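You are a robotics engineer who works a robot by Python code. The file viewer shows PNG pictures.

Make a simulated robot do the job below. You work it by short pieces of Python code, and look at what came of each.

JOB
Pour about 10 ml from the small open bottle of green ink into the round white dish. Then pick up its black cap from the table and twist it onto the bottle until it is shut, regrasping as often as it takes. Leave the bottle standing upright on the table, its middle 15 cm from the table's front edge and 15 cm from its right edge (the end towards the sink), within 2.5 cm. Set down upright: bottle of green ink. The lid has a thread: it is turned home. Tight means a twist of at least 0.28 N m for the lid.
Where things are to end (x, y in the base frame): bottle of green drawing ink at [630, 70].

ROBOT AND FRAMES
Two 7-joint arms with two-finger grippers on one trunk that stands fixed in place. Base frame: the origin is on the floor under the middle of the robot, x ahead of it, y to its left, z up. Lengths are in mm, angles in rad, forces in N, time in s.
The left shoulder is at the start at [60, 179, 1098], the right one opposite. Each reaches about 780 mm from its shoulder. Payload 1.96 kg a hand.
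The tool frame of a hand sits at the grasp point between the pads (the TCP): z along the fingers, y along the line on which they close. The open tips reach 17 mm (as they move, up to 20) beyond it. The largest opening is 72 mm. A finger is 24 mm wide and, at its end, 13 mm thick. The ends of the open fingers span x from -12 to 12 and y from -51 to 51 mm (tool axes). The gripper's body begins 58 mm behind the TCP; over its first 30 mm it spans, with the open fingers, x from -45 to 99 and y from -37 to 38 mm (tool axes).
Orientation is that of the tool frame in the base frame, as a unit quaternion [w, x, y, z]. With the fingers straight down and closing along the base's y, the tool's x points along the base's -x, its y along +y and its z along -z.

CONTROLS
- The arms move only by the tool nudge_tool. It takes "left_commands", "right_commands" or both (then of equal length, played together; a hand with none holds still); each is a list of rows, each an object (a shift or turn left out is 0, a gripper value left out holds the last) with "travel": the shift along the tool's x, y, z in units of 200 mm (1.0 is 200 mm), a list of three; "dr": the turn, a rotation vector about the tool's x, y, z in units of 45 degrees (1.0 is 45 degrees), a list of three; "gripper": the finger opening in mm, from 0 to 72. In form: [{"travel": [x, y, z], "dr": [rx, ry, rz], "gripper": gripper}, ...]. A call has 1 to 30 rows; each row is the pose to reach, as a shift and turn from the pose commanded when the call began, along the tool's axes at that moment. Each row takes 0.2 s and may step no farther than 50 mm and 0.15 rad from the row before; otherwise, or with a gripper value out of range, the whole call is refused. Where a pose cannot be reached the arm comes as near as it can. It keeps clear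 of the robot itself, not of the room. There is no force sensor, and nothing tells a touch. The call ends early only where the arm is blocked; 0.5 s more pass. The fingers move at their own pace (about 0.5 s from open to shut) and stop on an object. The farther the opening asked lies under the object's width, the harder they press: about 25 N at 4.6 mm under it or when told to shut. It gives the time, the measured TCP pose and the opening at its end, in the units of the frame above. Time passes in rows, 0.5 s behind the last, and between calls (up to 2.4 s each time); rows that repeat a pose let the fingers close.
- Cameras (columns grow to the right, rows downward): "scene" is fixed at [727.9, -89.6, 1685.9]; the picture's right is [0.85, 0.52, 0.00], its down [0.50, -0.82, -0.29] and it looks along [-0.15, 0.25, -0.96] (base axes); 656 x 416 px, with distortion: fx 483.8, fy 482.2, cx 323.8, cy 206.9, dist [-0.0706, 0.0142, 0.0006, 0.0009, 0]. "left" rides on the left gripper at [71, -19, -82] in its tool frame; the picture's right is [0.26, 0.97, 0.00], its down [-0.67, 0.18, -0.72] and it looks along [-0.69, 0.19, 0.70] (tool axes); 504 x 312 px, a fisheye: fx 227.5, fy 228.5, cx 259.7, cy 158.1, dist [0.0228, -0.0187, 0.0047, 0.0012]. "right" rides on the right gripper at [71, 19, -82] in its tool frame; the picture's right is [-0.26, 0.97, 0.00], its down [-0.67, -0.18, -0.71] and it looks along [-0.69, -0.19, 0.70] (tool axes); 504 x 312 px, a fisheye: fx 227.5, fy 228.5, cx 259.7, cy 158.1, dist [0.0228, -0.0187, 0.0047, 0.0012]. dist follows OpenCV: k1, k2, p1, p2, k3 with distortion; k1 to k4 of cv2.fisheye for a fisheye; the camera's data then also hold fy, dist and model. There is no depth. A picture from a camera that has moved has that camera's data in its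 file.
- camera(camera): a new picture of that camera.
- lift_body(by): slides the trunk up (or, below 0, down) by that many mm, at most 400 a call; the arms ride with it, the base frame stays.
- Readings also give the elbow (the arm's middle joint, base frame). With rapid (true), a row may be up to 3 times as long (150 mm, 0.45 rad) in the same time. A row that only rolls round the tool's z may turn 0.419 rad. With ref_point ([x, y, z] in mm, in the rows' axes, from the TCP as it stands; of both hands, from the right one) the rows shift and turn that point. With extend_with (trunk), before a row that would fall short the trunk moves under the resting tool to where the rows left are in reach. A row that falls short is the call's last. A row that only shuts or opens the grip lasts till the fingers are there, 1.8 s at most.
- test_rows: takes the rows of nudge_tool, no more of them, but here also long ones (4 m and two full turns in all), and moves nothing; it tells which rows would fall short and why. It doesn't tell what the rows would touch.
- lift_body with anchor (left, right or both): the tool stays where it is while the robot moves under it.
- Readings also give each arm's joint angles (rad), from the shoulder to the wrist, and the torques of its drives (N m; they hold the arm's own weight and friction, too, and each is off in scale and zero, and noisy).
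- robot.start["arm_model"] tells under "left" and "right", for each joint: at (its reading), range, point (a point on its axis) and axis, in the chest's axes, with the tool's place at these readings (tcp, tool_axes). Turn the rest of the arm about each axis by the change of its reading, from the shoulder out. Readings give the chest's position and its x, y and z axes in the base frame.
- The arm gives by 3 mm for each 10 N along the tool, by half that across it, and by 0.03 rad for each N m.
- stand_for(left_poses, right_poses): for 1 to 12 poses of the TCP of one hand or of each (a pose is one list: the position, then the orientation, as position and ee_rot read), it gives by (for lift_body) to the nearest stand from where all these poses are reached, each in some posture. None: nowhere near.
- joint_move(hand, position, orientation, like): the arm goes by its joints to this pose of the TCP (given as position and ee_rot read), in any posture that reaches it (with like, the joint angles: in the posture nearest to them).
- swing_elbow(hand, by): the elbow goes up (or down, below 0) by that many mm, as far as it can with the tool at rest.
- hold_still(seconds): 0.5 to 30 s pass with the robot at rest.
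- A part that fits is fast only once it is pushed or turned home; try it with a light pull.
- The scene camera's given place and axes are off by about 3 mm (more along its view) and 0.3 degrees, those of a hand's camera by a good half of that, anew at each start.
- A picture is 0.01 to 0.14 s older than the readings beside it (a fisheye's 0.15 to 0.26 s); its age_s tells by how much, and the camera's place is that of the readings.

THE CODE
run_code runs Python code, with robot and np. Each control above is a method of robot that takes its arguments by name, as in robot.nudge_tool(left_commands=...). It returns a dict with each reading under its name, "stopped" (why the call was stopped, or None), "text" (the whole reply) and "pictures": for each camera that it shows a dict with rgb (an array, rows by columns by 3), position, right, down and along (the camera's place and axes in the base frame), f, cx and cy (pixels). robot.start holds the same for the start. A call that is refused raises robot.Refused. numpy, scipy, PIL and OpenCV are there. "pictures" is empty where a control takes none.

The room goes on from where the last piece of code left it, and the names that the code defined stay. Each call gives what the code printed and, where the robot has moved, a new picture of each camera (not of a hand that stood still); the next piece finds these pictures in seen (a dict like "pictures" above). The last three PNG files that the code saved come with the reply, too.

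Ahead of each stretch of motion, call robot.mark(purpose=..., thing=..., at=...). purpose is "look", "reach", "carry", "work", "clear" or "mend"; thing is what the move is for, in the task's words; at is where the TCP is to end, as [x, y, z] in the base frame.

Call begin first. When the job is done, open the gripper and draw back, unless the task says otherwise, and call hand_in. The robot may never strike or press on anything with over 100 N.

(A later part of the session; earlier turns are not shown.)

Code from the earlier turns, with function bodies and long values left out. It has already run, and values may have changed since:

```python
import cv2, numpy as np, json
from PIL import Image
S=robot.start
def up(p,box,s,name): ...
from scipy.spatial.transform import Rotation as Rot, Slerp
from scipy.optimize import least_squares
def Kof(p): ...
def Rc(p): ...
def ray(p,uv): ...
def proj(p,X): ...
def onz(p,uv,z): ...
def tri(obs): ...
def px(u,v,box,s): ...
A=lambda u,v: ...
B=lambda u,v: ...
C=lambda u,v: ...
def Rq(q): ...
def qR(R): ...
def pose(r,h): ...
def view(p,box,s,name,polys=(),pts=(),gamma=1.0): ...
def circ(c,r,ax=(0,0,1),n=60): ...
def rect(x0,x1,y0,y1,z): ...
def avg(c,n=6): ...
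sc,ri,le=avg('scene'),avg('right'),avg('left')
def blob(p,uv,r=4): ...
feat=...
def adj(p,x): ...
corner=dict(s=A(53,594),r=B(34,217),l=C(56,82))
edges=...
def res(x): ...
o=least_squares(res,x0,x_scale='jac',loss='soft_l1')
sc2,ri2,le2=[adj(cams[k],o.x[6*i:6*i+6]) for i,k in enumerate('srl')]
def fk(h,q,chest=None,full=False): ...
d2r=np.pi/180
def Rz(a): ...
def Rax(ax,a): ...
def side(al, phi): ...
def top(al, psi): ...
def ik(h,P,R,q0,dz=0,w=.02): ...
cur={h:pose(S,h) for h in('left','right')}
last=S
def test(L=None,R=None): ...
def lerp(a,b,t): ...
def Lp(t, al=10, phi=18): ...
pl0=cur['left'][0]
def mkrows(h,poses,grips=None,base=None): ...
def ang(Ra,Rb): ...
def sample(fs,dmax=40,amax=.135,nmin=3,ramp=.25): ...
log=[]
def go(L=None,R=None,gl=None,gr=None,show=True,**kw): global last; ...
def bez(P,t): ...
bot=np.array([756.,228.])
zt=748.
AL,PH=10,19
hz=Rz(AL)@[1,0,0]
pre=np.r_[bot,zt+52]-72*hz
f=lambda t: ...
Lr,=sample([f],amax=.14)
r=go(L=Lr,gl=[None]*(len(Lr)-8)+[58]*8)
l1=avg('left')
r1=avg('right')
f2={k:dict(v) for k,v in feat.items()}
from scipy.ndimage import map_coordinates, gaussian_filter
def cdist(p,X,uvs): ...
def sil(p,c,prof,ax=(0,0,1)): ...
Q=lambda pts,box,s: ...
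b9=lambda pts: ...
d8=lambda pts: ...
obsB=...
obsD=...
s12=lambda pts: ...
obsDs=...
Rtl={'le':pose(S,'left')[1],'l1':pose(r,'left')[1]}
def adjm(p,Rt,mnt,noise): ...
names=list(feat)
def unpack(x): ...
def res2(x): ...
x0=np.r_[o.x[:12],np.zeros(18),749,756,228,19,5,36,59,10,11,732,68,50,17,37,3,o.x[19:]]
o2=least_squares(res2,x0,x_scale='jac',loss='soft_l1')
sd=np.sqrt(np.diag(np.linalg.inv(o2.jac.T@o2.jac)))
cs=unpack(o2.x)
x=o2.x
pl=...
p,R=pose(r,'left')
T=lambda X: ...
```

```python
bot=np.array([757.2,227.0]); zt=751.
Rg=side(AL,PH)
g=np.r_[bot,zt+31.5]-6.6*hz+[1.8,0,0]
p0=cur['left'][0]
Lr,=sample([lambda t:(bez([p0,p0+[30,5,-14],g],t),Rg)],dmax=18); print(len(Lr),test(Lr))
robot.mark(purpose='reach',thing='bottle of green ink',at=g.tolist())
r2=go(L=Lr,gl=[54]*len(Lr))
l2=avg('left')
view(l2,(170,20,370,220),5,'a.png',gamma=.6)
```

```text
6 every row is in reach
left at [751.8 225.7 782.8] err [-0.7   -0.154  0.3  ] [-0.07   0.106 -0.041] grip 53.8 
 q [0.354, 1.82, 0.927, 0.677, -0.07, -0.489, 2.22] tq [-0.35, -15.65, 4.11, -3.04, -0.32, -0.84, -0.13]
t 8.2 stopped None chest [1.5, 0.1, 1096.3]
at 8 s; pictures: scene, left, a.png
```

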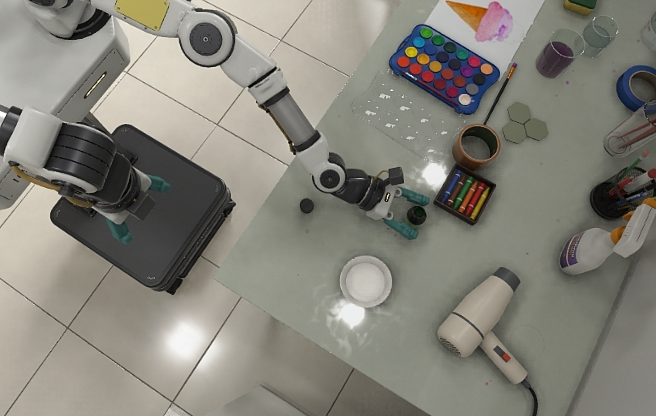

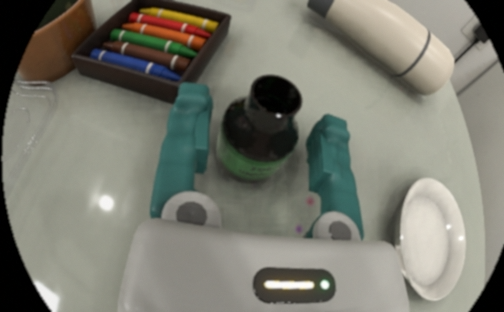

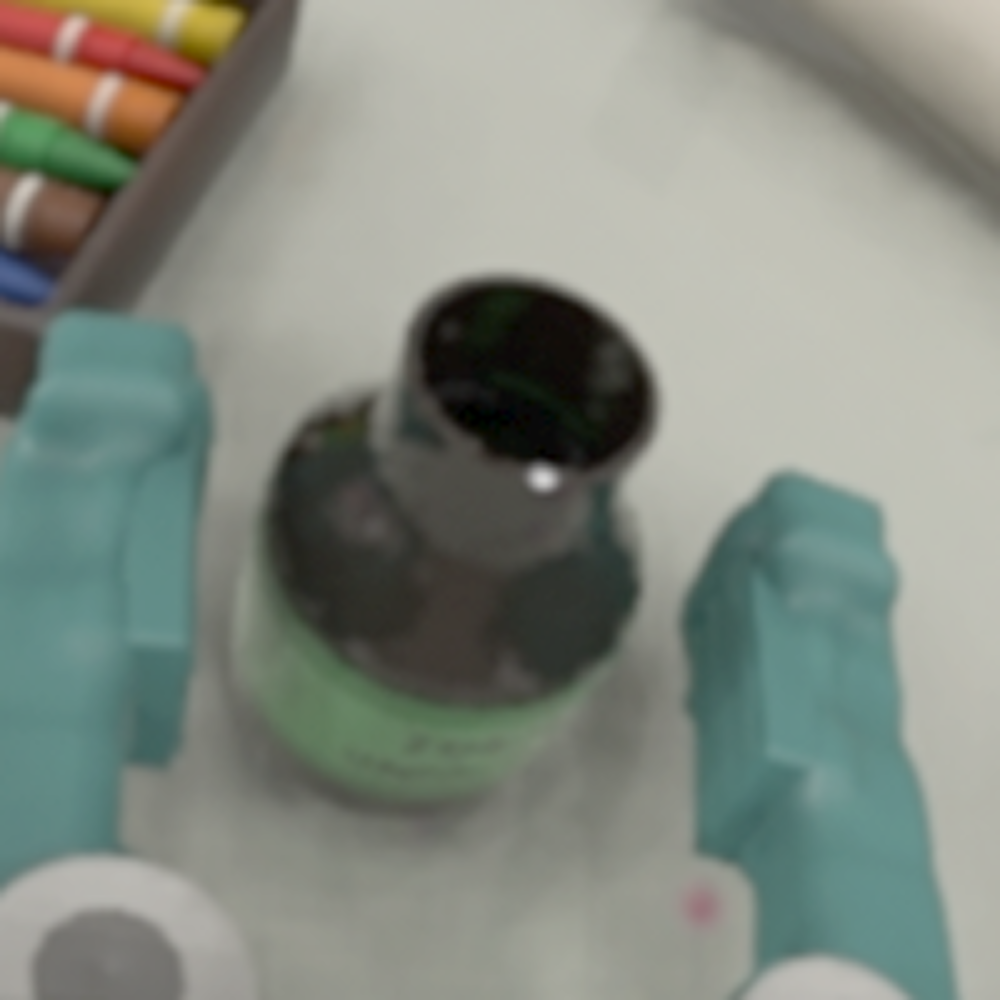

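```python
f2['red']['n']=blob(l2,(310,201),5); f2['purple']['n']=blob(l2,(299,229),4)
for n in('red','purple'): print(n,tri([(l1,f2[n]['m']),(l2,f2[n]['n'])]))
b5=lambda pts:Q(pts,(170,20),5)
obsB2=dict(lab1=b5([(268,565),(310,630),(370,678),(450,705),(530,705),(590,678)]),
 min=b5([(420,345),(435,395),(480,440),(600,472),(645,420),(600,318),(510,283),(450,298)]),
 mout=b5([(410,335),(445,288),(510,274),(600,308),(658,400),(640,455)]),lab0=b5([(265,730),(330,778),(400,800),(470,790)]))
l1c=dict(l1);l2c=dict(l2)
def tool_cam(p,r_,h,mnt=np.zeros(6)):
    P,R=pose(r_,h); q=dict(p); q['position']=R.T@(np.array(p['position'])-P)
    for k in('right','down','along'): q[k]=R.T@np.array(p[k])
    return adj(q,mnt)
for p_,r_ in((le,S),(l1,r),(l2,r2)):
    q=tool_cam(p_,r_,'left'); print(q['position'],q['right'],q['along'])
print(r2['left_position'],robot.camera(camera='left').keys())
def onpl(p,uv,n,c):
    o_,d=ray(p,uv); n=np.array(n,float); return o_+d*(c-o_@n)/(d@n)
q=tool_cam(l2,r2,'left')
for xx in(8,12):
  print(xx)
  for nm,uv in dict(Lpadback=(190,648),Lpadfront=(205,440),Rpadback=(768,755),Rpadfront=(752,575),Ltip=(190,330),Rtip=(785,474),Lpiv=(105,972)).items(): print(nm,onpl(q,b5([uv])[0],[1,0,0],xx))
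  for nm,uv in dict(Lpadlow=(170,765),Rpadlow=(700,850),Rlowf=(685,615)).items(): print(nm,onpl(q,b5([uv])[0],[1,0,0],-xx))
```

```text
red (array([743.713, 182.608, 754.64 ]), [array([-0.77,  0.1 ]), array([ 1.03, -0.1 ])])
purple (array([725.085, 186.159, 753.889]), [array([-0.6 ,  0.05]), array([ 0.8 , -0.05])])
[ 71.769 -17.556 -83.044] [0.26  0.966 0.001] [-0.69   0.185  0.7  ]
[ 72.488 -19.072 -81.368] [0.261 0.965 0.001] [-0.692  0.186  0.698]
[ 72.298 -19.746 -81.548] [0.261 0.965 0.001] [-0.693  0.187  0.697]
[751.8, 225.7, 782.8] dict_keys(['stopped', 'text', 'taken', 'pictures'])
8
Lpadback [  8.    -23.759 -17.434]
Lpadfront [  8.    -27.231  10.962]
Rpadback [  8.     26.669 -17.184]
Rpadfront [ 8.    30.444  8.609]
Ltip [  8.    -32.612  31.659]
Rtip [ 8.    40.068 31.092]
Lpiv [  8.    -24.793 -46.853]
Lpadlow [ -8.    -24.198 -16.476]
Rpadlow [ -8.     27.47  -15.936]
Rlowf [-8.    31.284 19.667]
12
Lpadback [ 12.    -23.51  -21.423]
Lpadfront [ 12.    -26.765   5.207]
Rpadback [ 12.     23.782 -21.188]
Rpadfront [12.    27.322  3.   ]
Ltip [ 12.    -31.812  24.616]
Rtip [12.    36.347 24.085]
Lpiv [ 12.    -24.479 -49.012]
Lpadlow [-12.    -24.42  -13.234]
Rpadlow [-12.     29.822 -12.667]
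Rlowf [-12.     33.826  24.709]
at 8 s; pictures: none, as the robot has not moved
```

```python
Rtl['l2']=pose(r2,'left')[1]
obsB2['neckL']=b5([(398,365),(380,410)]);
def res3(x):
    r_=list(res2(x[:-6])) if False else None
def unpack3(x):
    d=unpack(x); d['n']=adjm(l2,Rtl['l2'],x[12:18],x[-6:]); return d
_un=unpack
def res3(x):
    cs=dict(_un(x),n=adjm(l2,Rtl['l2'],x[12:18],x[-6:])); zt=x[30]; bx,by,rb,h0,h1,H,ri_,ro=x[31:39]
    globals()['unpack']=lambda _x:cs
    r_=list(res2(x)); globals()['unpack']=_un
    r_+=list(x[-6:-3]/1.5)+list(x[-3:]/.003)
    for n,(rad,h) in dict(lab0=(rb,h0),lab1=(rb,h1),min=(ri_,H),mout=(ro,H)).items(): r_+=list(cdist(cs['n'],circ([bx,by,zt+h],rad,n=90),obsB2[n])/.6)
    r_+=list(((cs['n']['position']-cs['m']['position'])-(g-pre))/.7)
    return np.array(r_)
o3=least_squares(res3,np.r_[o2.x,np.zeros(6)],x_scale='jac',loss='soft_l1'); x=o3.x; sd=np.sqrt(np.diag(np.linalg.inv(o3.jac.T@o3.jac)))
print(x[:30].reshape(5,6),x[-6:]); print(x[30:45]);print(sd[30:45]); print(o3.fun[-40:])
cn=adjm(l2,Rtl['l2'],x[12:18],x[-6:])
for h in(0,x[35],x[36]): print('rel cam',Rg.T@(np.array([x[31],x[32],x[30]+h])-cn['position'])+[71,-19,-82])
pl=[(circ([x[31],x[32],x[30]+h],rad),(255,0,0)) for rad,h in[(x[33],0),(x[33],x[34]),(x[33],x[35]),(x[37],x[36]),(x[38],x[36]),(x[38],46),(x[37],46)]]
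view(cn,(200,60,320,200),7,'a.png',pl,gamma=.5)
```

```text
[[ 1.964  0.677  3.344  0.001 -0.008 -0.003]
 [ 0.163 -0.156  1.607  0.    -0.002 -0.   ]
 [-2.085 -0.099 -2.347 -0.    -0.001 -0.   ]
 [-0.534 -1.221  0.372 -0.001  0.001 -0.003]
 [-0.882 -0.427 -2.125 -0.003  0.001  0.002]] [-0.248 -0.71   0.011 -0.001  0.001 -0.003]
[751.757 756.369 227.007  18.777   8.054  34.515  58.858   9.461  10.458 735.697  67.816  50.348  17.362  37.898   5.182]
[2.275 1.543 1.18  0.344 0.487 0.496 0.6   0.148 0.163 1.382 0.998 0.324 0.883 0.416 1.083]
[-0.077 -0.174  0.131 -0.059 -0.105  0.316  0.826 -0.165 -0.473  0.007 -0.281  0.261 -0.851  1.945 -0.377  0.037  0.03   1.88   0.376  0.121 -0.152  1.041
  1.655  0.55  -0.378 -0.664  2.949  0.314 -0.131  0.204  0.21   0.161  0.301  0.405 -0.078 -0.01   0.781  2.756  0.502 -0.091]
rel cam [-27.075  -0.183  16.66 ]
rel cam [ 5.559 -0.183  5.423]
rel cam [28.576 -0.183 -2.502]
at 8 s; pictures: a.png
```

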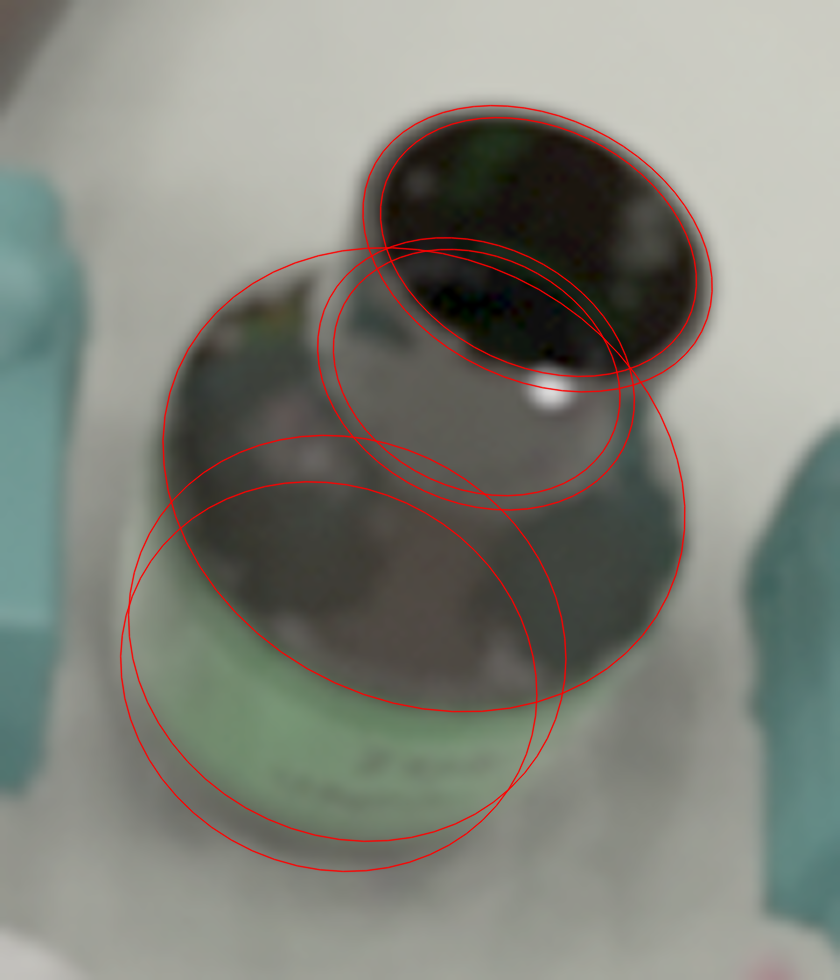

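```python
g2=g+[0,0,-2]
robot.mark(purpose='reach',thing='bottle of green ink',at=g2.tolist())
r3=go(L=[(g2,Rg)]*3,gl=[44,0,0])
l3=avg('left')
view(l3,(170,20,370,220),5,'a.png',gamma=.6)
```

```text
left at [752.  226.7 782.2] err [-0.5    0.846  1.7  ] [-0.07   0.106 -0.041] grip 37.6 
 q [0.347, 1.829, 0.929, 0.66, -0.075, -0.482, 2.227] tq [-0.87, -14.14, 3.92, -2.89, -0.36, -0.54, -0.06]
t 9.4 stopped None chest [1.2, 0.1, 1096.3]
at 9 s; pictures: scene, left, a.png
```

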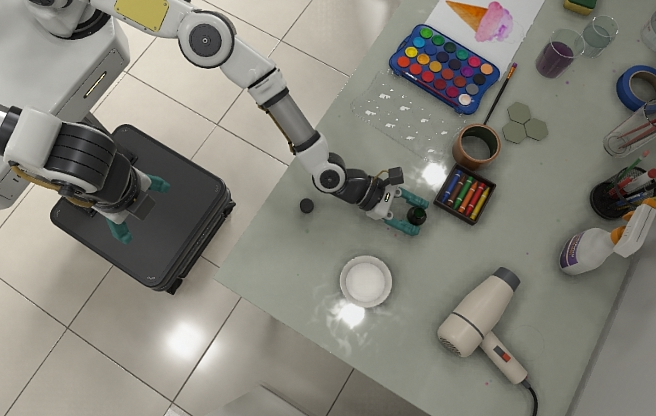

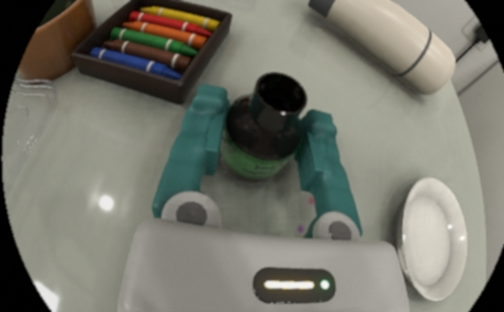

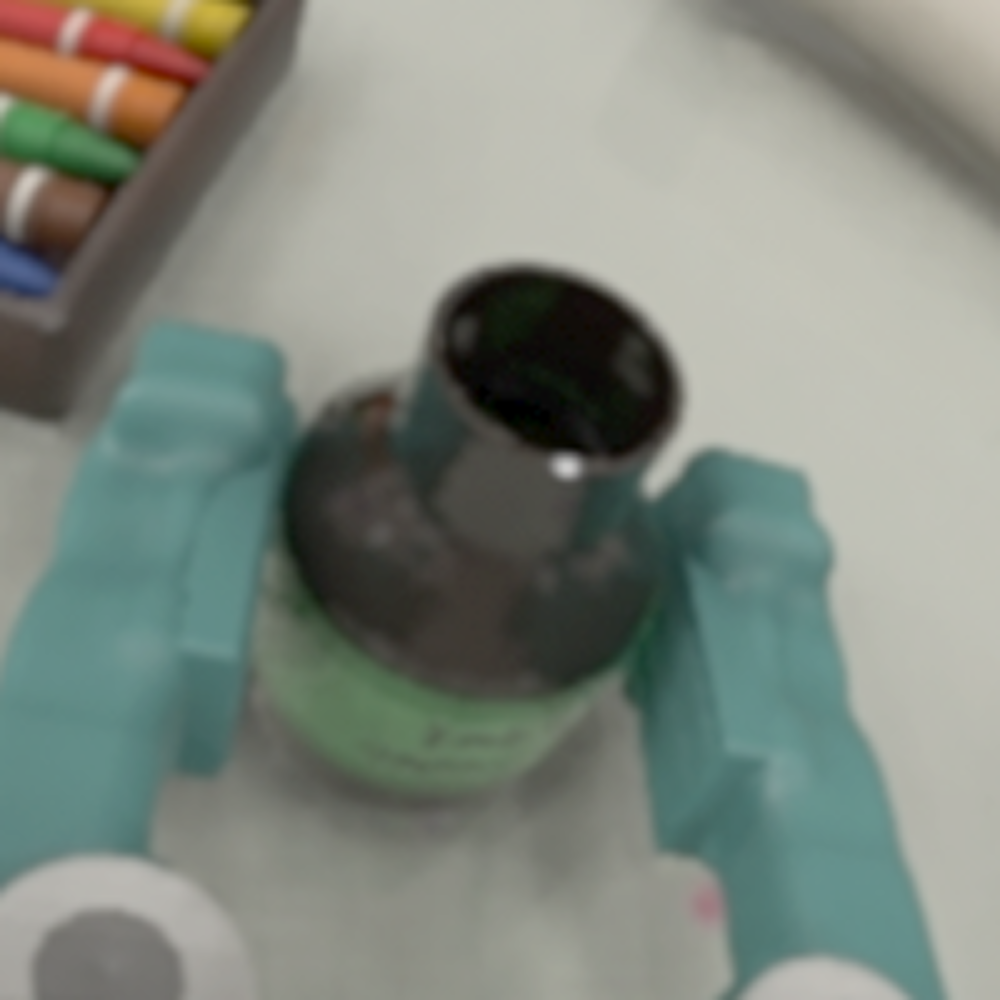

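```python
def lin(p): return (p['f32']/255.)**2.2
def edgepts(p,X,img,rng=3.0,sign=0,minc=0):
    """refine projected curve X along its normals to the steepest edge of img"""
    c=proj(p,X); t=np.gradient(c,axis=0); n=np.stack([-t[:,1],t[:,0]],1); n/=np.linalg.norm(n,axis=1)[:,None]
    s=np.arange(-rng,rng+.01,.1); out=[]
    for ci,ni in zip(c,n):
        pts=ci+np.outer(s,ni); v=map_coordinates(img,[pts[:,1],pts[:,0]],order=3,mode='nearest',prefilter=False); gd=np.gradient(v,.1)
        gd=np.abs(gd) if sign==0 else gd*sign
        j=gd.argmax()
        if 0<j<len(s)-1 and gd[j]>minc: out.append(pts[j])
    return np.array(out)
def arc(c,r,ax,toward,a0,a1,n=24):
    ax=np.array(ax,float);ax=ax/np.linalg.norm(ax); u=np.array(toward,float)-c; u-=ax*(u@ax); u/=np.linalg.norm(u); v=np.cross(ax,u); t=np.linspace(a0,a1,n)*d2r
    return c+r*(np.outer(np.cos(t),u)+np.outer(np.sin(t),v))
def nomcam(p,h):
    q=dict(p); s=-1 if h=='left' else 1
    q['position']=np.array([71,19*s,-82.]); q['right']=np.array([-.261*s,.965,0]); q['along']=np.array([-.692,-.186*s,.698]); q['down']=np.cross(q['along'],q['right']); return q
RB,H0,H1,HH,RI,RO=18.8,8.0,34.5,58.9,9.45,10.5
def fitbottle(p,x0=None,show=None):
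    q=nomcam(p,'left'); f=p['f32']; gray=f.mean(2); grn=f[...,1]-(f[...,0]+f[...,2])/2
    x=np.array([28.5,1,-2.5,-19*d2r,0]) if x0 is None else np.array(x0)
    def M(x): return x[:3],np.array([np.cos(x[3])*np.cos(x[4]),np.sin(x[4]),np.sin(x[3])*np.cos(x[4])])
    for it,rng in enumerate((5,2.5,2)):
        m,a=M(x); C=q['position']
        E=[(edgepts(q,arc(m,RO,a,C,100,260),gray,rng),RO,HH),(edgepts(q,arc(m-a*(HH-H1),RB,a,C,-60,60),grn,rng),RB,H1),(edgepts(q,arc(m,RI,a,C,-80,80),gray,min(rng,2)),RI,HH),(edgepts(q,arc(m-a*(HH-H0),RB,a,C,-30,30,12),grn,rng),RB,H0)]
        def rs(x):
            m,a=M(x); return np.concatenate([cdist(q,circ(m-a*(HH-h),r_,a,90),e) for e,r_,h in E if len(e)]+[[(x[3]+19*d2r)/.1,x[4]/.1]])
        o_=least_squares(rs,x,loss='soft_l1',f_scale=.4); x=o_.x
    m,a=M(x)
    if show: view(q,(200,55,330,200),7,show,[(circ(m-a*(HH-h),r_,a),(255,0,0)) for e,r_,h in E],gamma=.6)
    print('mouth',m,'pitch',x[3]/d2r,'yaw',x[4]/d2r,'rms',np.sqrt((o_.fun**2).mean())); return m,a,x
for p_ in(l2,l3): mB,aB,xB=fitbottle(p_,show='a.png')
def Vcap(th,rin=17.6,fl=2.,prof=None):
    zs=np.arange(fl+.05,HH,.1); rr=np.interp(zs,[0,H1,46.5,HH],[rin,rin,RI,RI]); t=th*d2r
    xc=RI-(HH-zs)*np.cos(t)/np.sin(t); u=np.clip(xc/rr,-1,1)
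    return ((rr**2*(np.arccos(u)-u*np.sqrt(1-u*u))).sum()*.1)/1000
for th in(5,30,40,45,50,55,60,65,70,75,80,85,90): print(th,round(Vcap(th),1),round(Vcap(th,16.8,3),1))
```

```text
mouth [29.103 -0.777 -2.717] pitch -20.345803459951615 yaw -0.30237550375585925 rms 0.2822841107934908
mouth [30.686  0.761 -2.785] pitch -20.374221234967578 yaw -0.013070670937814107 rms 0.32602952493906406
5 42.0 37.8
30 40.7 36.5
40 39.9 35.8
45 39.0 35.0
50 37.6 33.8
55 35.7 32.0
60 33.1 29.7
65 29.4 26.4
70 24.7 22.0
75 19.8 17.5
80 15.0 13.1
85 10.4 8.9
90 6.3 5.2
at 9 s; pictures: a.png
```

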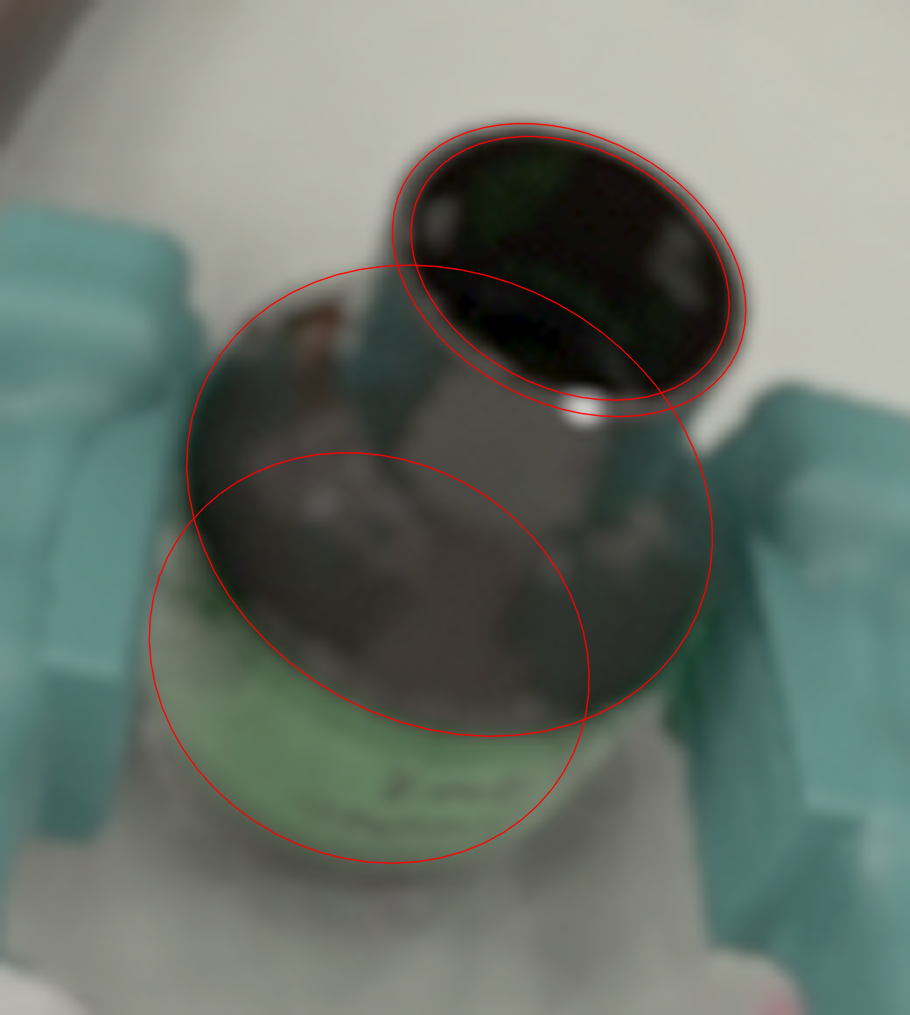

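```python
def boxpts(x0,x1,y0,y1,z0,z1,d=4):
    ax=[np.linspace(a,b,max(2,int(abs(b-a)/d)+1)) for a,b in((x0,x1),(y0,y1),(z0,z1))]
    G=np.stack(np.meshgrid(*ax,indexing='ij'),-1); m=np.zeros(G.shape[:3],bool); m[[0,-1]]=1;m[:,[0,-1]]=1;m[:,:,[0,-1]]=1; return G[m]
def cylpts(r,z0,z1,d=5): return np.concatenate([circ([0,0,z],r,n=int(2*np.pi*r/d)) for z in np.linspace(z0,z1,max(2,int(abs(z1-z0)/d)+1))])
def hand(h,w):
    q=nomcam({},h); P={}
    b=boxpts(-20,20,-37,37,-85,-58,3); P['body']=b[np.hypot(b[:,0],b[:,1])<41]
    P['box']=boxpts(-45,-20,-17,17,-95,-60,3); P['ring']=cylpts(37,-125,-85); P['wrist']=cylpts(46,-230,-125,8)
    Rcam=np.stack([q['right'],q['down'],q['along']],1); P['cam']=boxpts(-14,14,-14,14,-26,1,3)@Rcam.T+q['position']
    P['brk']=boxpts(33,78,-7,7,-108,-92,3)@Rax([0,0,1],15*(-1 if h=='left' else 1)).T
    th=np.arcsin((w/2-20)/48.); fs=[]
    f=np.concatenate([boxpts(-12,12,-4.5,9,44,68,2.5),boxpts(-9,9,-4.5,12,25,44,2.5),boxpts(-9,9,0,15,-6,25,3),boxpts(-13,13,-9,9,-9,9,3)])
    f=f@Rax([1,0,0],-th/d2r).T+[0,24.5,-48]; P['fing']=np.concatenate([f,f*[1,-1,1]])
    return P
aB=np.array([np.cos(19*d2r),0,-np.sin(19*d2r)]); mB=np.array([30.,0.3,-3.])
botpts=np.concatenate([circ(mB-aB*(HH-h),np.interp(h,[0,H1,46,HH],[RB,RB,RO,RO]),aB,30) for h in np.linspace(0,HH,16)])
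dish=np.array([735.7,67.8]); zt=751.7
dishpts=np.concatenate([circ([*dish,zt+h],np.interp(h,[5,17.4],[38,50.3]),n=120) for h in np.linspace(5,17.4,5)]+[circ([*dish,zt+5],rr,n=60) for rr in range(4,38,4)])
from scipy.spatial import cKDTree
dtree=cKDTree(dishpts)
def Rpour(tilt,al):
    rho=np.arccos((np.cos(tilt*d2r)-np.sin(PH*d2r)**2)/np.cos(PH*d2r)**2)/d2r if tilt>0 else 0
    return side(al,PH)@Rax([0,0,1],rho)
def lipT(R):
    dn=R.T@[0,0,-1.]; dn-=aB*(dn@aB)
    if np.linalg.norm(dn)<1e-3: dn=np.array([0,1.,0])
    return mB+RO*dn/np.linalg.norm(dn)
def Ppour(tilt,al,lip): R=Rpour(tilt,al); return np.array(lip)-R@lipT(R),R
HL=hand('left',37.6); allL=np.concatenate(list(HL.values())+[botpts])
def clr(P):
    W=allL@P[1].T+P[0]; return round(dtree.query(W)[0].min(),1),round(W[:,2].min()-zt,1)
for tilt,hl in((50,58),(60,52),(70,47),(80,44),(90,42)):
    P=Ppour(tilt,0,[*(dish+[0,2]),zt+hl]); print(tilt,P[0],clr(P),'dir',P[1]@aB)
P=Ppour(72,0,[*(dish+[0,2]),zt+47])
q=nomcam(l3,'left'); q['rgb']=l3['rgb']; Ti=lambda X:(np.array(X)-P[0])@P[1]
view(q,(0,0,504,312),2,'a.png',[(Ti(circ([*dish,zt+17.4],50.3)),(255,0,0)),(Ti(circ([*dish,zt+5.2],38)),(255,255,0)),(Ti([[*(dish+[0,2]),zt+47],[*(dish+[0,-3]),zt+5]]),(0,0,255))])
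```

```text
50 [733.834 100.632 799.962] (np.float64(2.7), np.float64(10.8)) dir [-0.123 -0.756  0.643]
60 [735.363 102.007 799.57 ] (np.float64(0.7), np.float64(9.3)) dir [-0.172 -0.849  0.5  ]
70 [736.918 102.3   800.375] (np.float64(2.5), np.float64(10.1)) dir [-0.227 -0.912  0.342]
80 [738.422 101.482 803.2  ] (np.float64(2.6), np.float64(14.1)) dir [-0.285 -0.943  0.174]
90 [739.792  99.553 806.868] (np.float64(3.1), np.float64(17.4)) dir [-0.344 -0.939 -0.   ]
at 9 s; pictures: a.png
```

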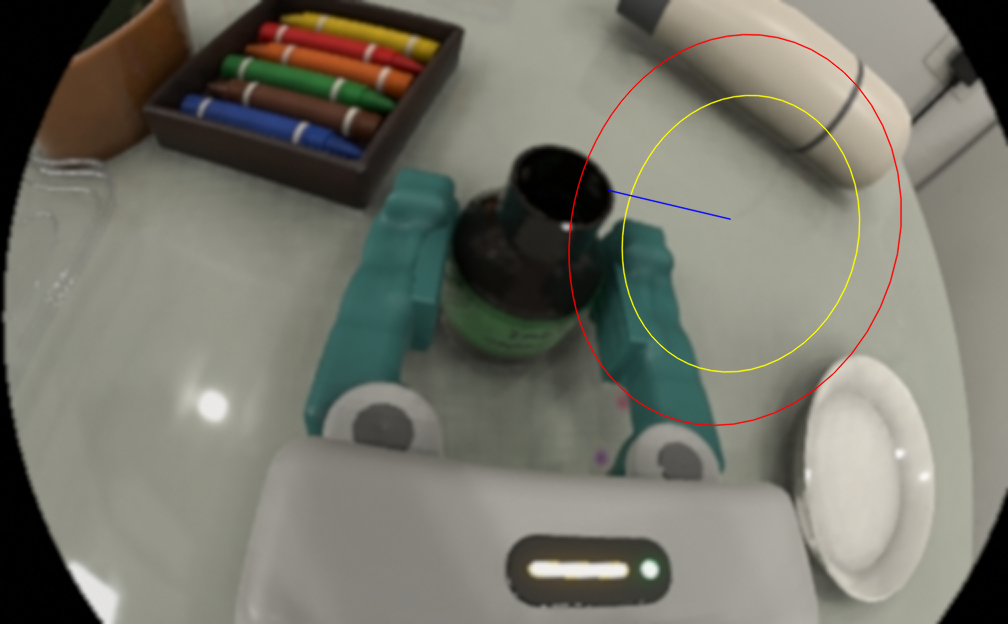

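```python
def PP(tilt): return Ppour(tilt,0,[*(dish+[0,2]),zt+np.interp(tilt,[50,60,70,80,90,100],[67,61,56,53,51,50])])
p0,R0=cur['left']; P1=PP(52)
rho1=ang(side(0,PH),P1[1])/d2r
def f(t):
    s=np.clip((t-.2)/.8,0,1); s=s*s*(3-2*s)
    return bez([p0,p0+[-3,-3,55],P1[0]+[0,50,25],P1[0]],t), side(AL*(1-t),PH)@Rax([0,0,1],rho1*s)
Lr,=sample([f],dmax=18,amax=.11); print(len(Lr),[clr(P) for P in Lr])
print(test(Lr+[PP(t) for t in(60,70,80,90)]))
robot.mark(purpose='carry',thing='bottle of green ink',at=P1[0].tolist())
r4=go(L=Lr)
l4=avg('left'); mB4,aB4,_=fitbottle(l4)
view(l4,(220,10,480,230),4,'a.png',gamma=.7)
```

```text
14 [(np.float64(66.3), np.float64(4.8)), (np.float64(67.7), np.float64(16.7)), (np.float64(66.6), np.float64(30.3)), (np.float64(61.5), np.float64(36.6)), (np.float64(55.3), np.float64(38.5)), (np.float64(49.0), np.float64(39.1)), (np.float64(42.4), np.float64(39.0)), (np.float64(35.8), np.float64(38.5)), (np.float64(29.0), np.float64(37.4)), (np.float64(22.1), np.float64(36.0)), (np.float64(15.4), np.float64(32.6)), (np.float64(13.4), np.float64(27.0)), (np.float64(8.2), np.float64(21.8)), (np.float64(8.7), np.float64(19.4))]
every row is in reach
left at [733.3 101.7 808.9] err [-0.834  0.709  0.041] [ 0.094  0.297 -0.208] grip 37.6 
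 q [0.129, 1.531, 0.529, 0.991, 0.134, -0.606, 1.532] tq [0.17, -15.72, 3.73, -5.05, -0.46, -1.25, 0.02]
t 13.0 stopped None chest [3.2, -0.1, 1094.2]
mouth [30.667  0.746 -2.864] pitch -20.48037302831337 yaw 0.008539576477679615 rms 0.32751837892544644
at 14 s; pictures: scene, left, a.png
```

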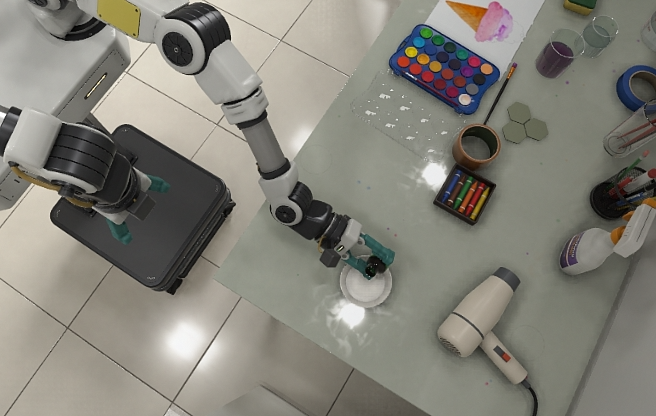

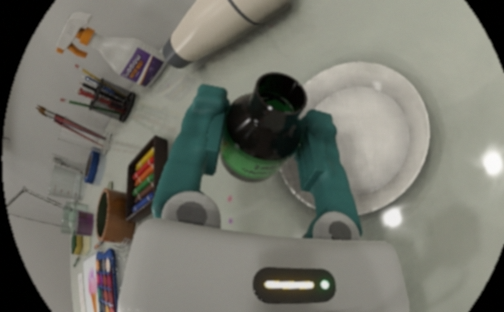

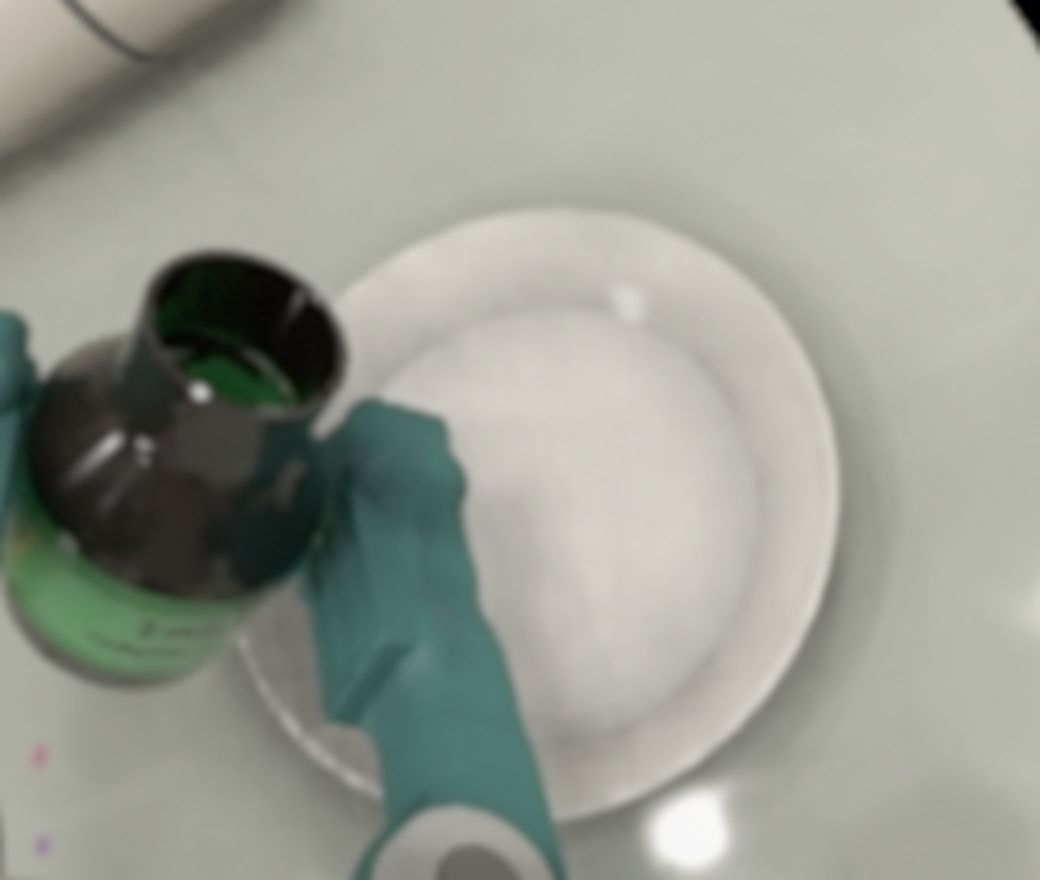

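```python
def fitdish(p,x0=None,free=True):
    """dish rim in the picture's own given frame; returns centre xyz of rim"""
    gray=p['f32'].mean(2)-0; x=np.array([*dish,zt+17.4]) if x0 is None else np.array(x0)
    for rng in(5,2.5):
        X=circ(x,50.3,n=120); uv=proj(p,X)
        ok=(uv[:,0]>312)&(uv[:,1]<225)&~((uv[:,0]<372)&(uv[:,1]>105))
        e=np.concatenate([edgepts(p,X[max(0,i-1):i+2],gray,rng)[1:2].reshape(-1,2) if len(edgepts(p,X[max(0,i-1):i+2],gray,rng))==3 else np.zeros((0,2)) for i in np.where(ok)[0]])
        o_=least_squares(lambda x:cdist(p,circ(x,50.3,n=180),e),x,loss='soft_l1',f_scale=.3); x=o_.x
    return x,np.sqrt((o_.fun**2).mean()),len(e)
dr4=fitdish(l4); print(dr4)
d4=lambda pts:Q(pts,(220,10),4)
fl=d4([(400,372),(470,320),(560,306),(660,335),(730,405),(762,500),(750,600),(700,685),(630,735)])
o_=least_squares(lambda x:cdist(l4,circ(dr4[0]-[0,0,x[1]],x[0],n=180),fl),[38,12]); print('floor r, depth',o_.x,o_.fun)
view(l4,(220,10,480,230),4,'a.png',[(circ(dr4[0],50.3),(255,0,0)),(circ(dr4[0]-[0,0,o_.x[1]],o_.x[0]),(255,255,0))],gamma=1.4)
q=nomcam(l4,'left'); 
def level(tilt,V,rin=17.6,fl=2.):
    zs=np.arange(fl+.05,HH,.1); rr=np.interp(zs,[0,H1,46.5,HH],[rin,rin,RI,RI]); t=tilt*d2r
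    def vol(d):
        xc=RI-((HH-zs)*np.cos(t)-d)/np.sin(t); u=np.clip(xc/rr,-1,1); return ((rr**2*(np.arccos(u)-u*np.sqrt(1-u*u))).sum()*.1)/1000
    from scipy.optimize import brentq
    return brentq(lambda d:vol(d)-V,-10,50)
def inkcurve(R,m,a,d):
    up_=R.T@[0,0,1.]; dn=-up_+a*(up_@a); dn/=np.linalg.norm(dn); w=np.cross(a,dn); lip=m+RI*dn; out=[]
    zs=np.arange(25,HH,.1); rr=np.interp(zs,[0,H1,46.5,HH],[17.6,17.6,RI,RI])
    for ph in np.linspace(-170,170,69)*d2r:
        X=m-np.outer(HH-zs,a)+np.outer(rr,np.cos(ph)*dn+np.sin(ph)*w); hgt=(X-lip)@up_+d; j=np.where(hgt>0)[0]
        if len(j) and j[0]>0: out.append(X[j[0]])
    return np.array(out)
pl=[(inkcurve(cur['left'][1],mB4,aB4,level(52,V)),c) for V,c in((20,(255,0,0)),(25,(255,255,0)),(30,(0,255,255)),(34,(255,0,255)))]+[(circ(mB4-aB4*(HH-46.5),RI,aB4),(255,255,255))]
view(q,(245,65,315,125),14,'b.png',pl,gamma=.5)
view(q,(245,65,315,125),14,'c.png',gamma=.5)
```

```text
(array([736.634,  69.169, 771.238]), np.float64(0.7339955349503454), 51)
floor r, depth [38.64  12.217] [-1.669  0.716  0.479  0.398  0.15   0.334  0.43   0.244 -1.205]
at 14 s; pictures: a.png, b.png, c.png
```

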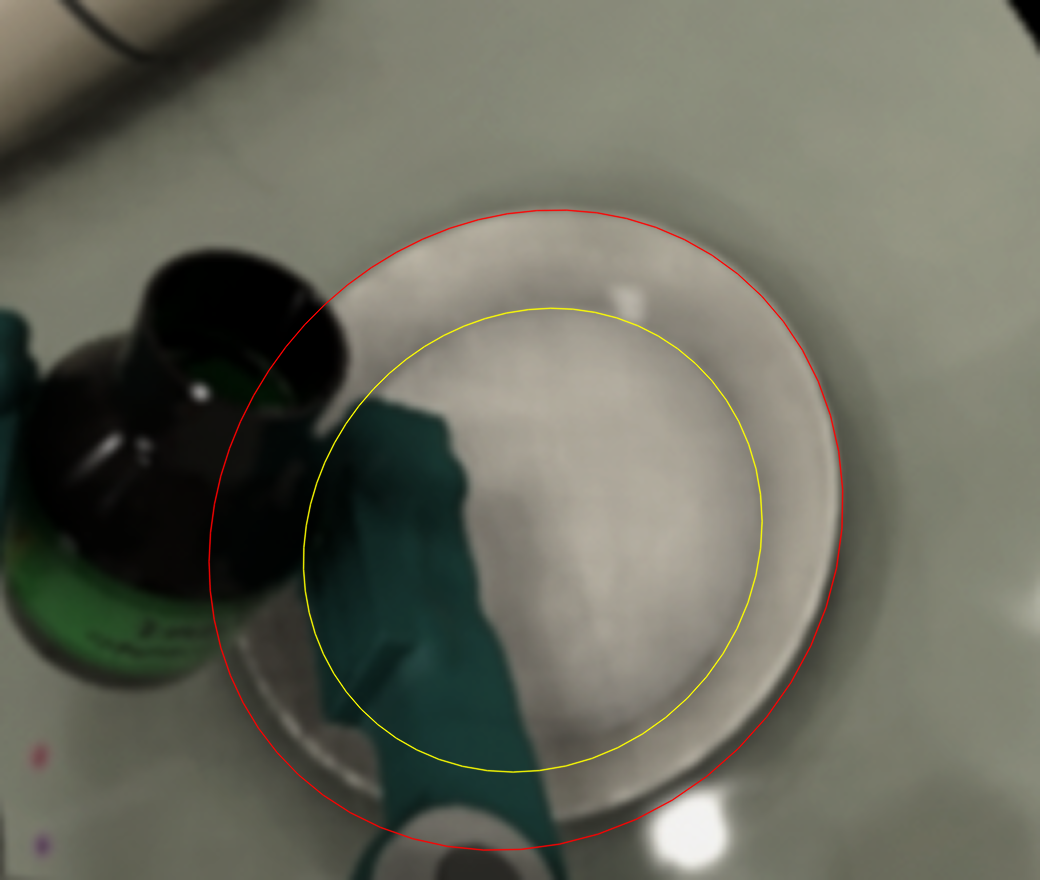

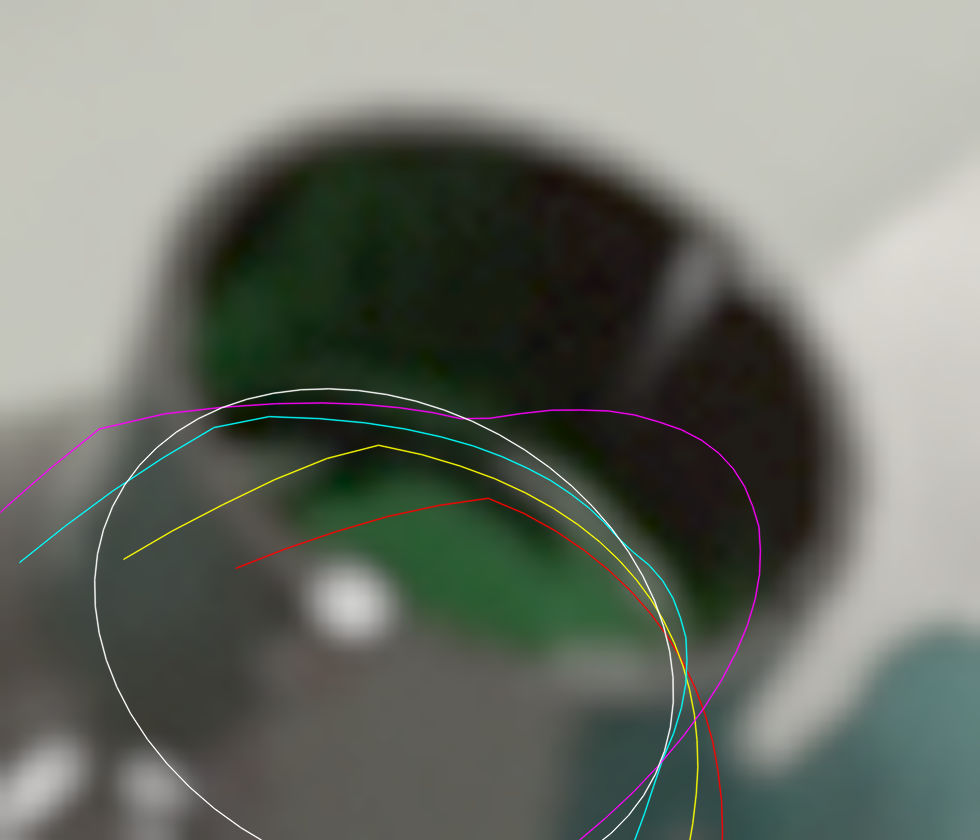

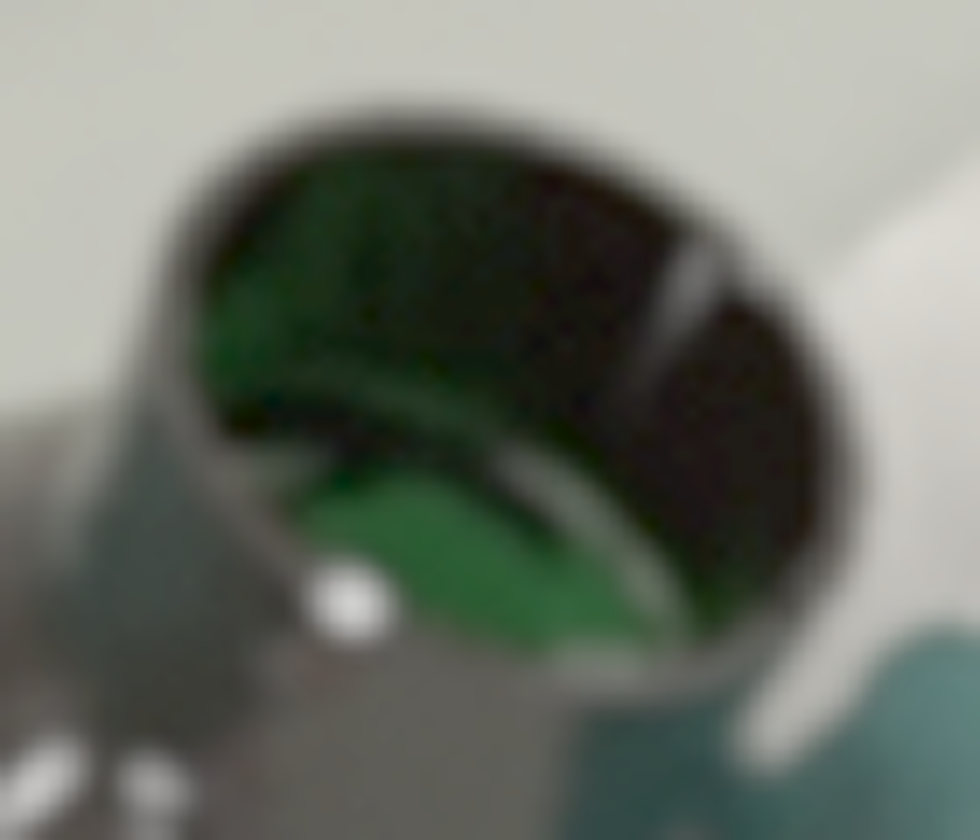

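```python
tiltnow=52
def tiltto(t1,step=3.5,hold=0):
    global tiltnow
    n=max(1,int(np.ceil(abs(t1-tiltnow)/step))); ts=list(np.linspace(tiltnow,t1,n+1)[1:])+[t1]*hold
    r_=go(L=[PP(t) for t in ts]); tiltnow=t1; return r_
def rimfit(p,x0=None,R_=50.3):
    gray=gaussian_filter(p['f32'].mean(2),.5); x=np.array([*dish,zt+18]) if x0 is None else np.array(x0)
    f=p['f32']; teal=((f[...,1]-f[...,0])>18)|(f.mean(2)<70); teal=cv2.dilate(teal.astype(np.uint8),np.ones((9,9)))
    for rng in(7,3,2):
        X=circ(x,R_,n=150); uv=proj(p,X); c0=proj(p,x)[0]; es=[]
        for u in uv:
            if u[1]>218 or teal[int(u[1]),int(u[0])]: continue
            n=(u-c0)/np.linalg.norm(u-c0); s=np.arange(-rng,rng+.01,.1); pts=u+np.outer(s,n)
            v=map_coordinates(gray,[pts[:,1],pts[:,0]],order=3,prefilter=False); gd=-np.gradient(v,.1); j=gd.argmax()
            if 0<j<len(s)-1 and gd[j]>3: es.append(pts[j])
        o_=least_squares(lambda x:cdist(p,circ(x,R_,n=240),es),x,loss='cauchy',f_scale=.3); x=o_.x
    return x,np.median(np.abs(o_.fun)),len(es)
print(rimfit(l4))
robot.mark(purpose='work',thing='pour green ink into the round white dish',at=PP(80)[0].tolist())
r5=tiltto(67)
l5=avg('left'); dr=rimfit(l5); print(dr)
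view(l5,(220,10,480,230),4,'a.png',[(circ(dr[0],50.3),(255,0,0))],gamma=1.)
q=nomcam(l5,'left')
pl=[(inkcurve(cur['left'][1],mB4,aB4,level(67,V)),c) for V,c in((18,(255,0,0)),(21,(255,255,0)),(24,(0,255,255)),(27,(255,0,255)))]
view(q,(245,65,315,125),14,'b.png',pl,gamma=.5)
```

```text
(array([739.617,  67.842, 767.245]), np.float64(0.09571319643839264), 101)
left at [734.6 103.  810.3] err [-1.853  0.672  1.177] [ 0.148 -0.079 -0.262] grip 37.6 
 q [0.072, 1.511, 0.419, 0.976, 0.159, -0.597, 1.347] tq [-0.35, -16.32, 3.0, -5.74, -0.34, -1.29, -0.08]
t 15.3 stopped None chest [3.2, -0.1, 1094.1]
(array([738.91 ,  67.353, 766.672]), np.float64(0.09030272873995356), 94)
at 16 s; pictures: scene, left, a.png, b.png
```

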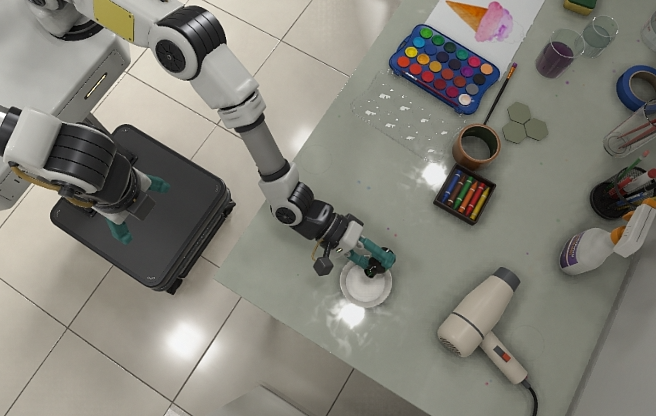

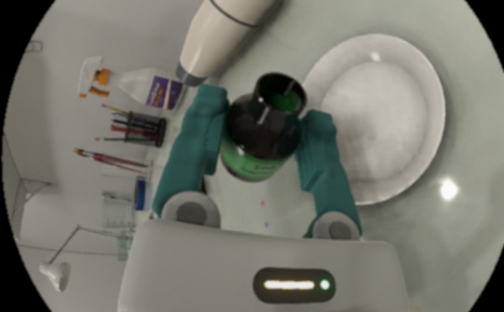

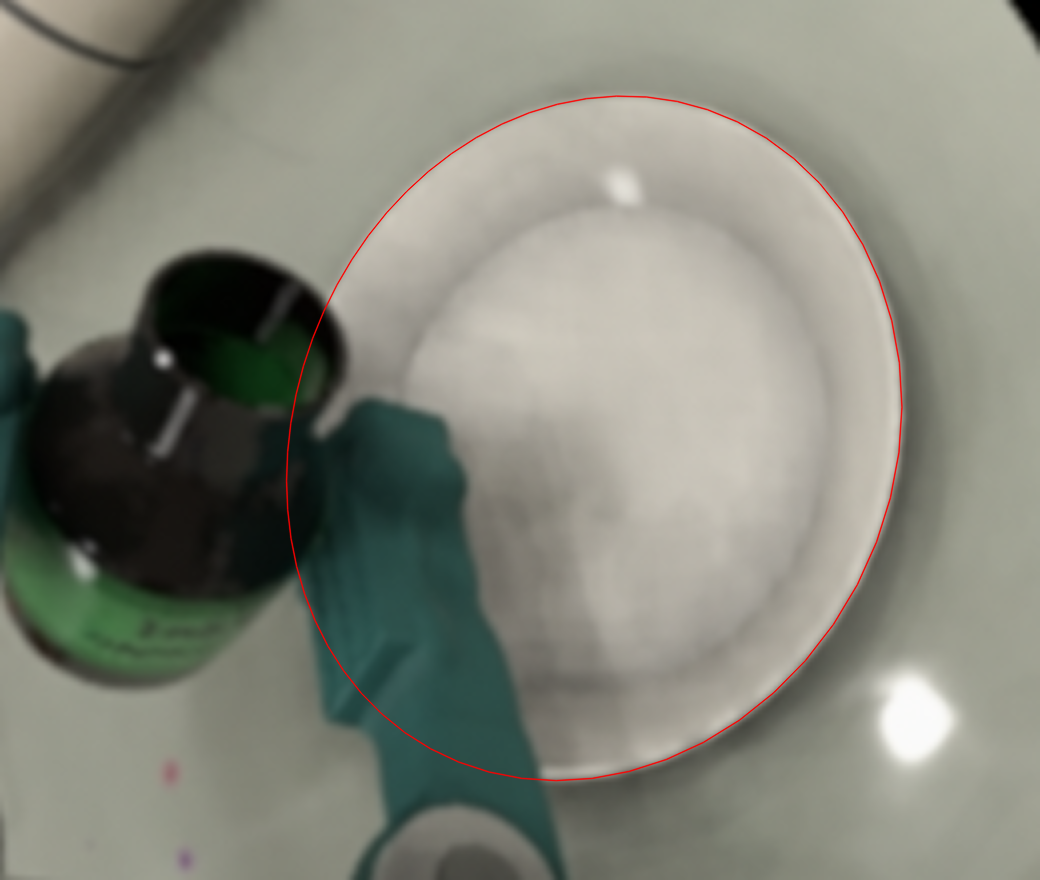

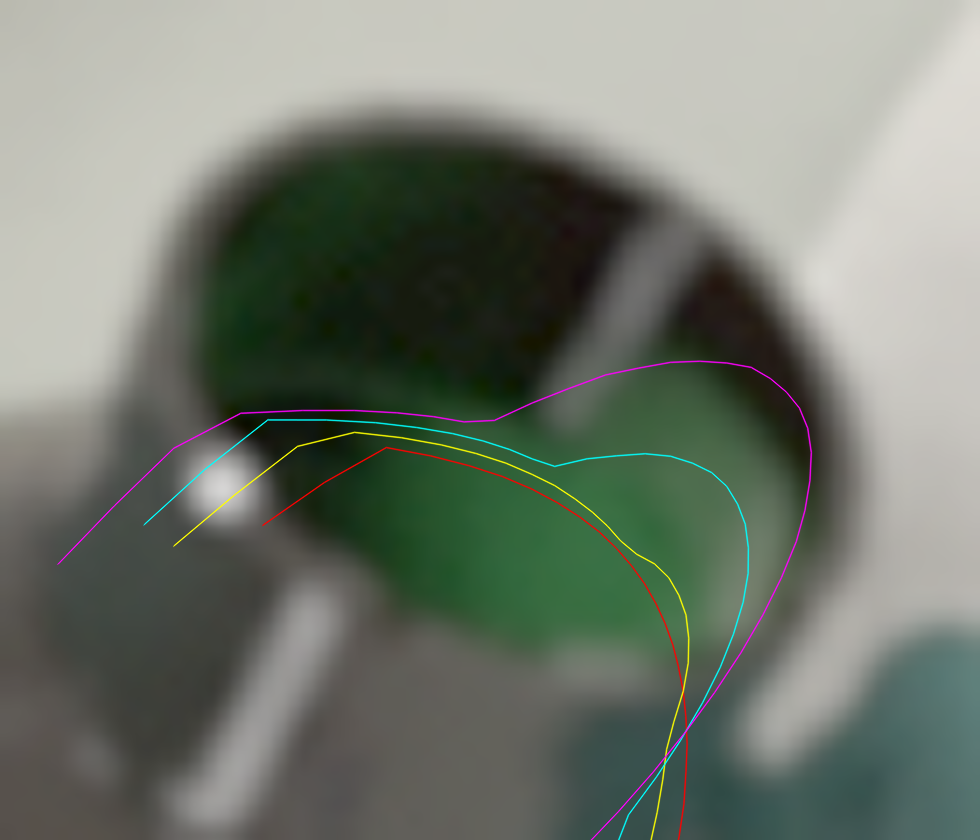

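```python
r6=tiltto(73,step=2)
fr=[robot.camera(camera='left')['pictures']['left'] for i in range(4)]
Image.fromarray(np.concatenate([cv2.resize(p['rgb'][10:230,240:480],None,fx=2,fy=2,interpolation=cv2.INTER_CUBIC) for p in (fr[0],fr[3])],1)).save('a.png')
q=nomcam(fr[3],'left')
pl=[(inkcurve(cur['left'][1],mB4,aB4,level(73,V)),c) for V,c in((15,(255,0,0)),(18,(255,255,0)),(21,(0,255,255)))]
view(q,(245,65,315,125),14,'b.png',pl,gamma=.5)
```

```text
left at [734.7 101.3 812.4] err [-2.678 -0.872  2.172] [ 0.058 -0.009  0.073] grip 37.6 
 q [0.047, 1.497, 0.374, 0.974, 0.183, -0.59, 1.267] tq [-0.56, -15.58, 2.67, -6.2, -0.28, -1.28, -0.05]
t 16.8 stopped None chest [3.2, -0.1, 1094.2]
at 18 s; pictures: scene, left, a.png, b.png
```

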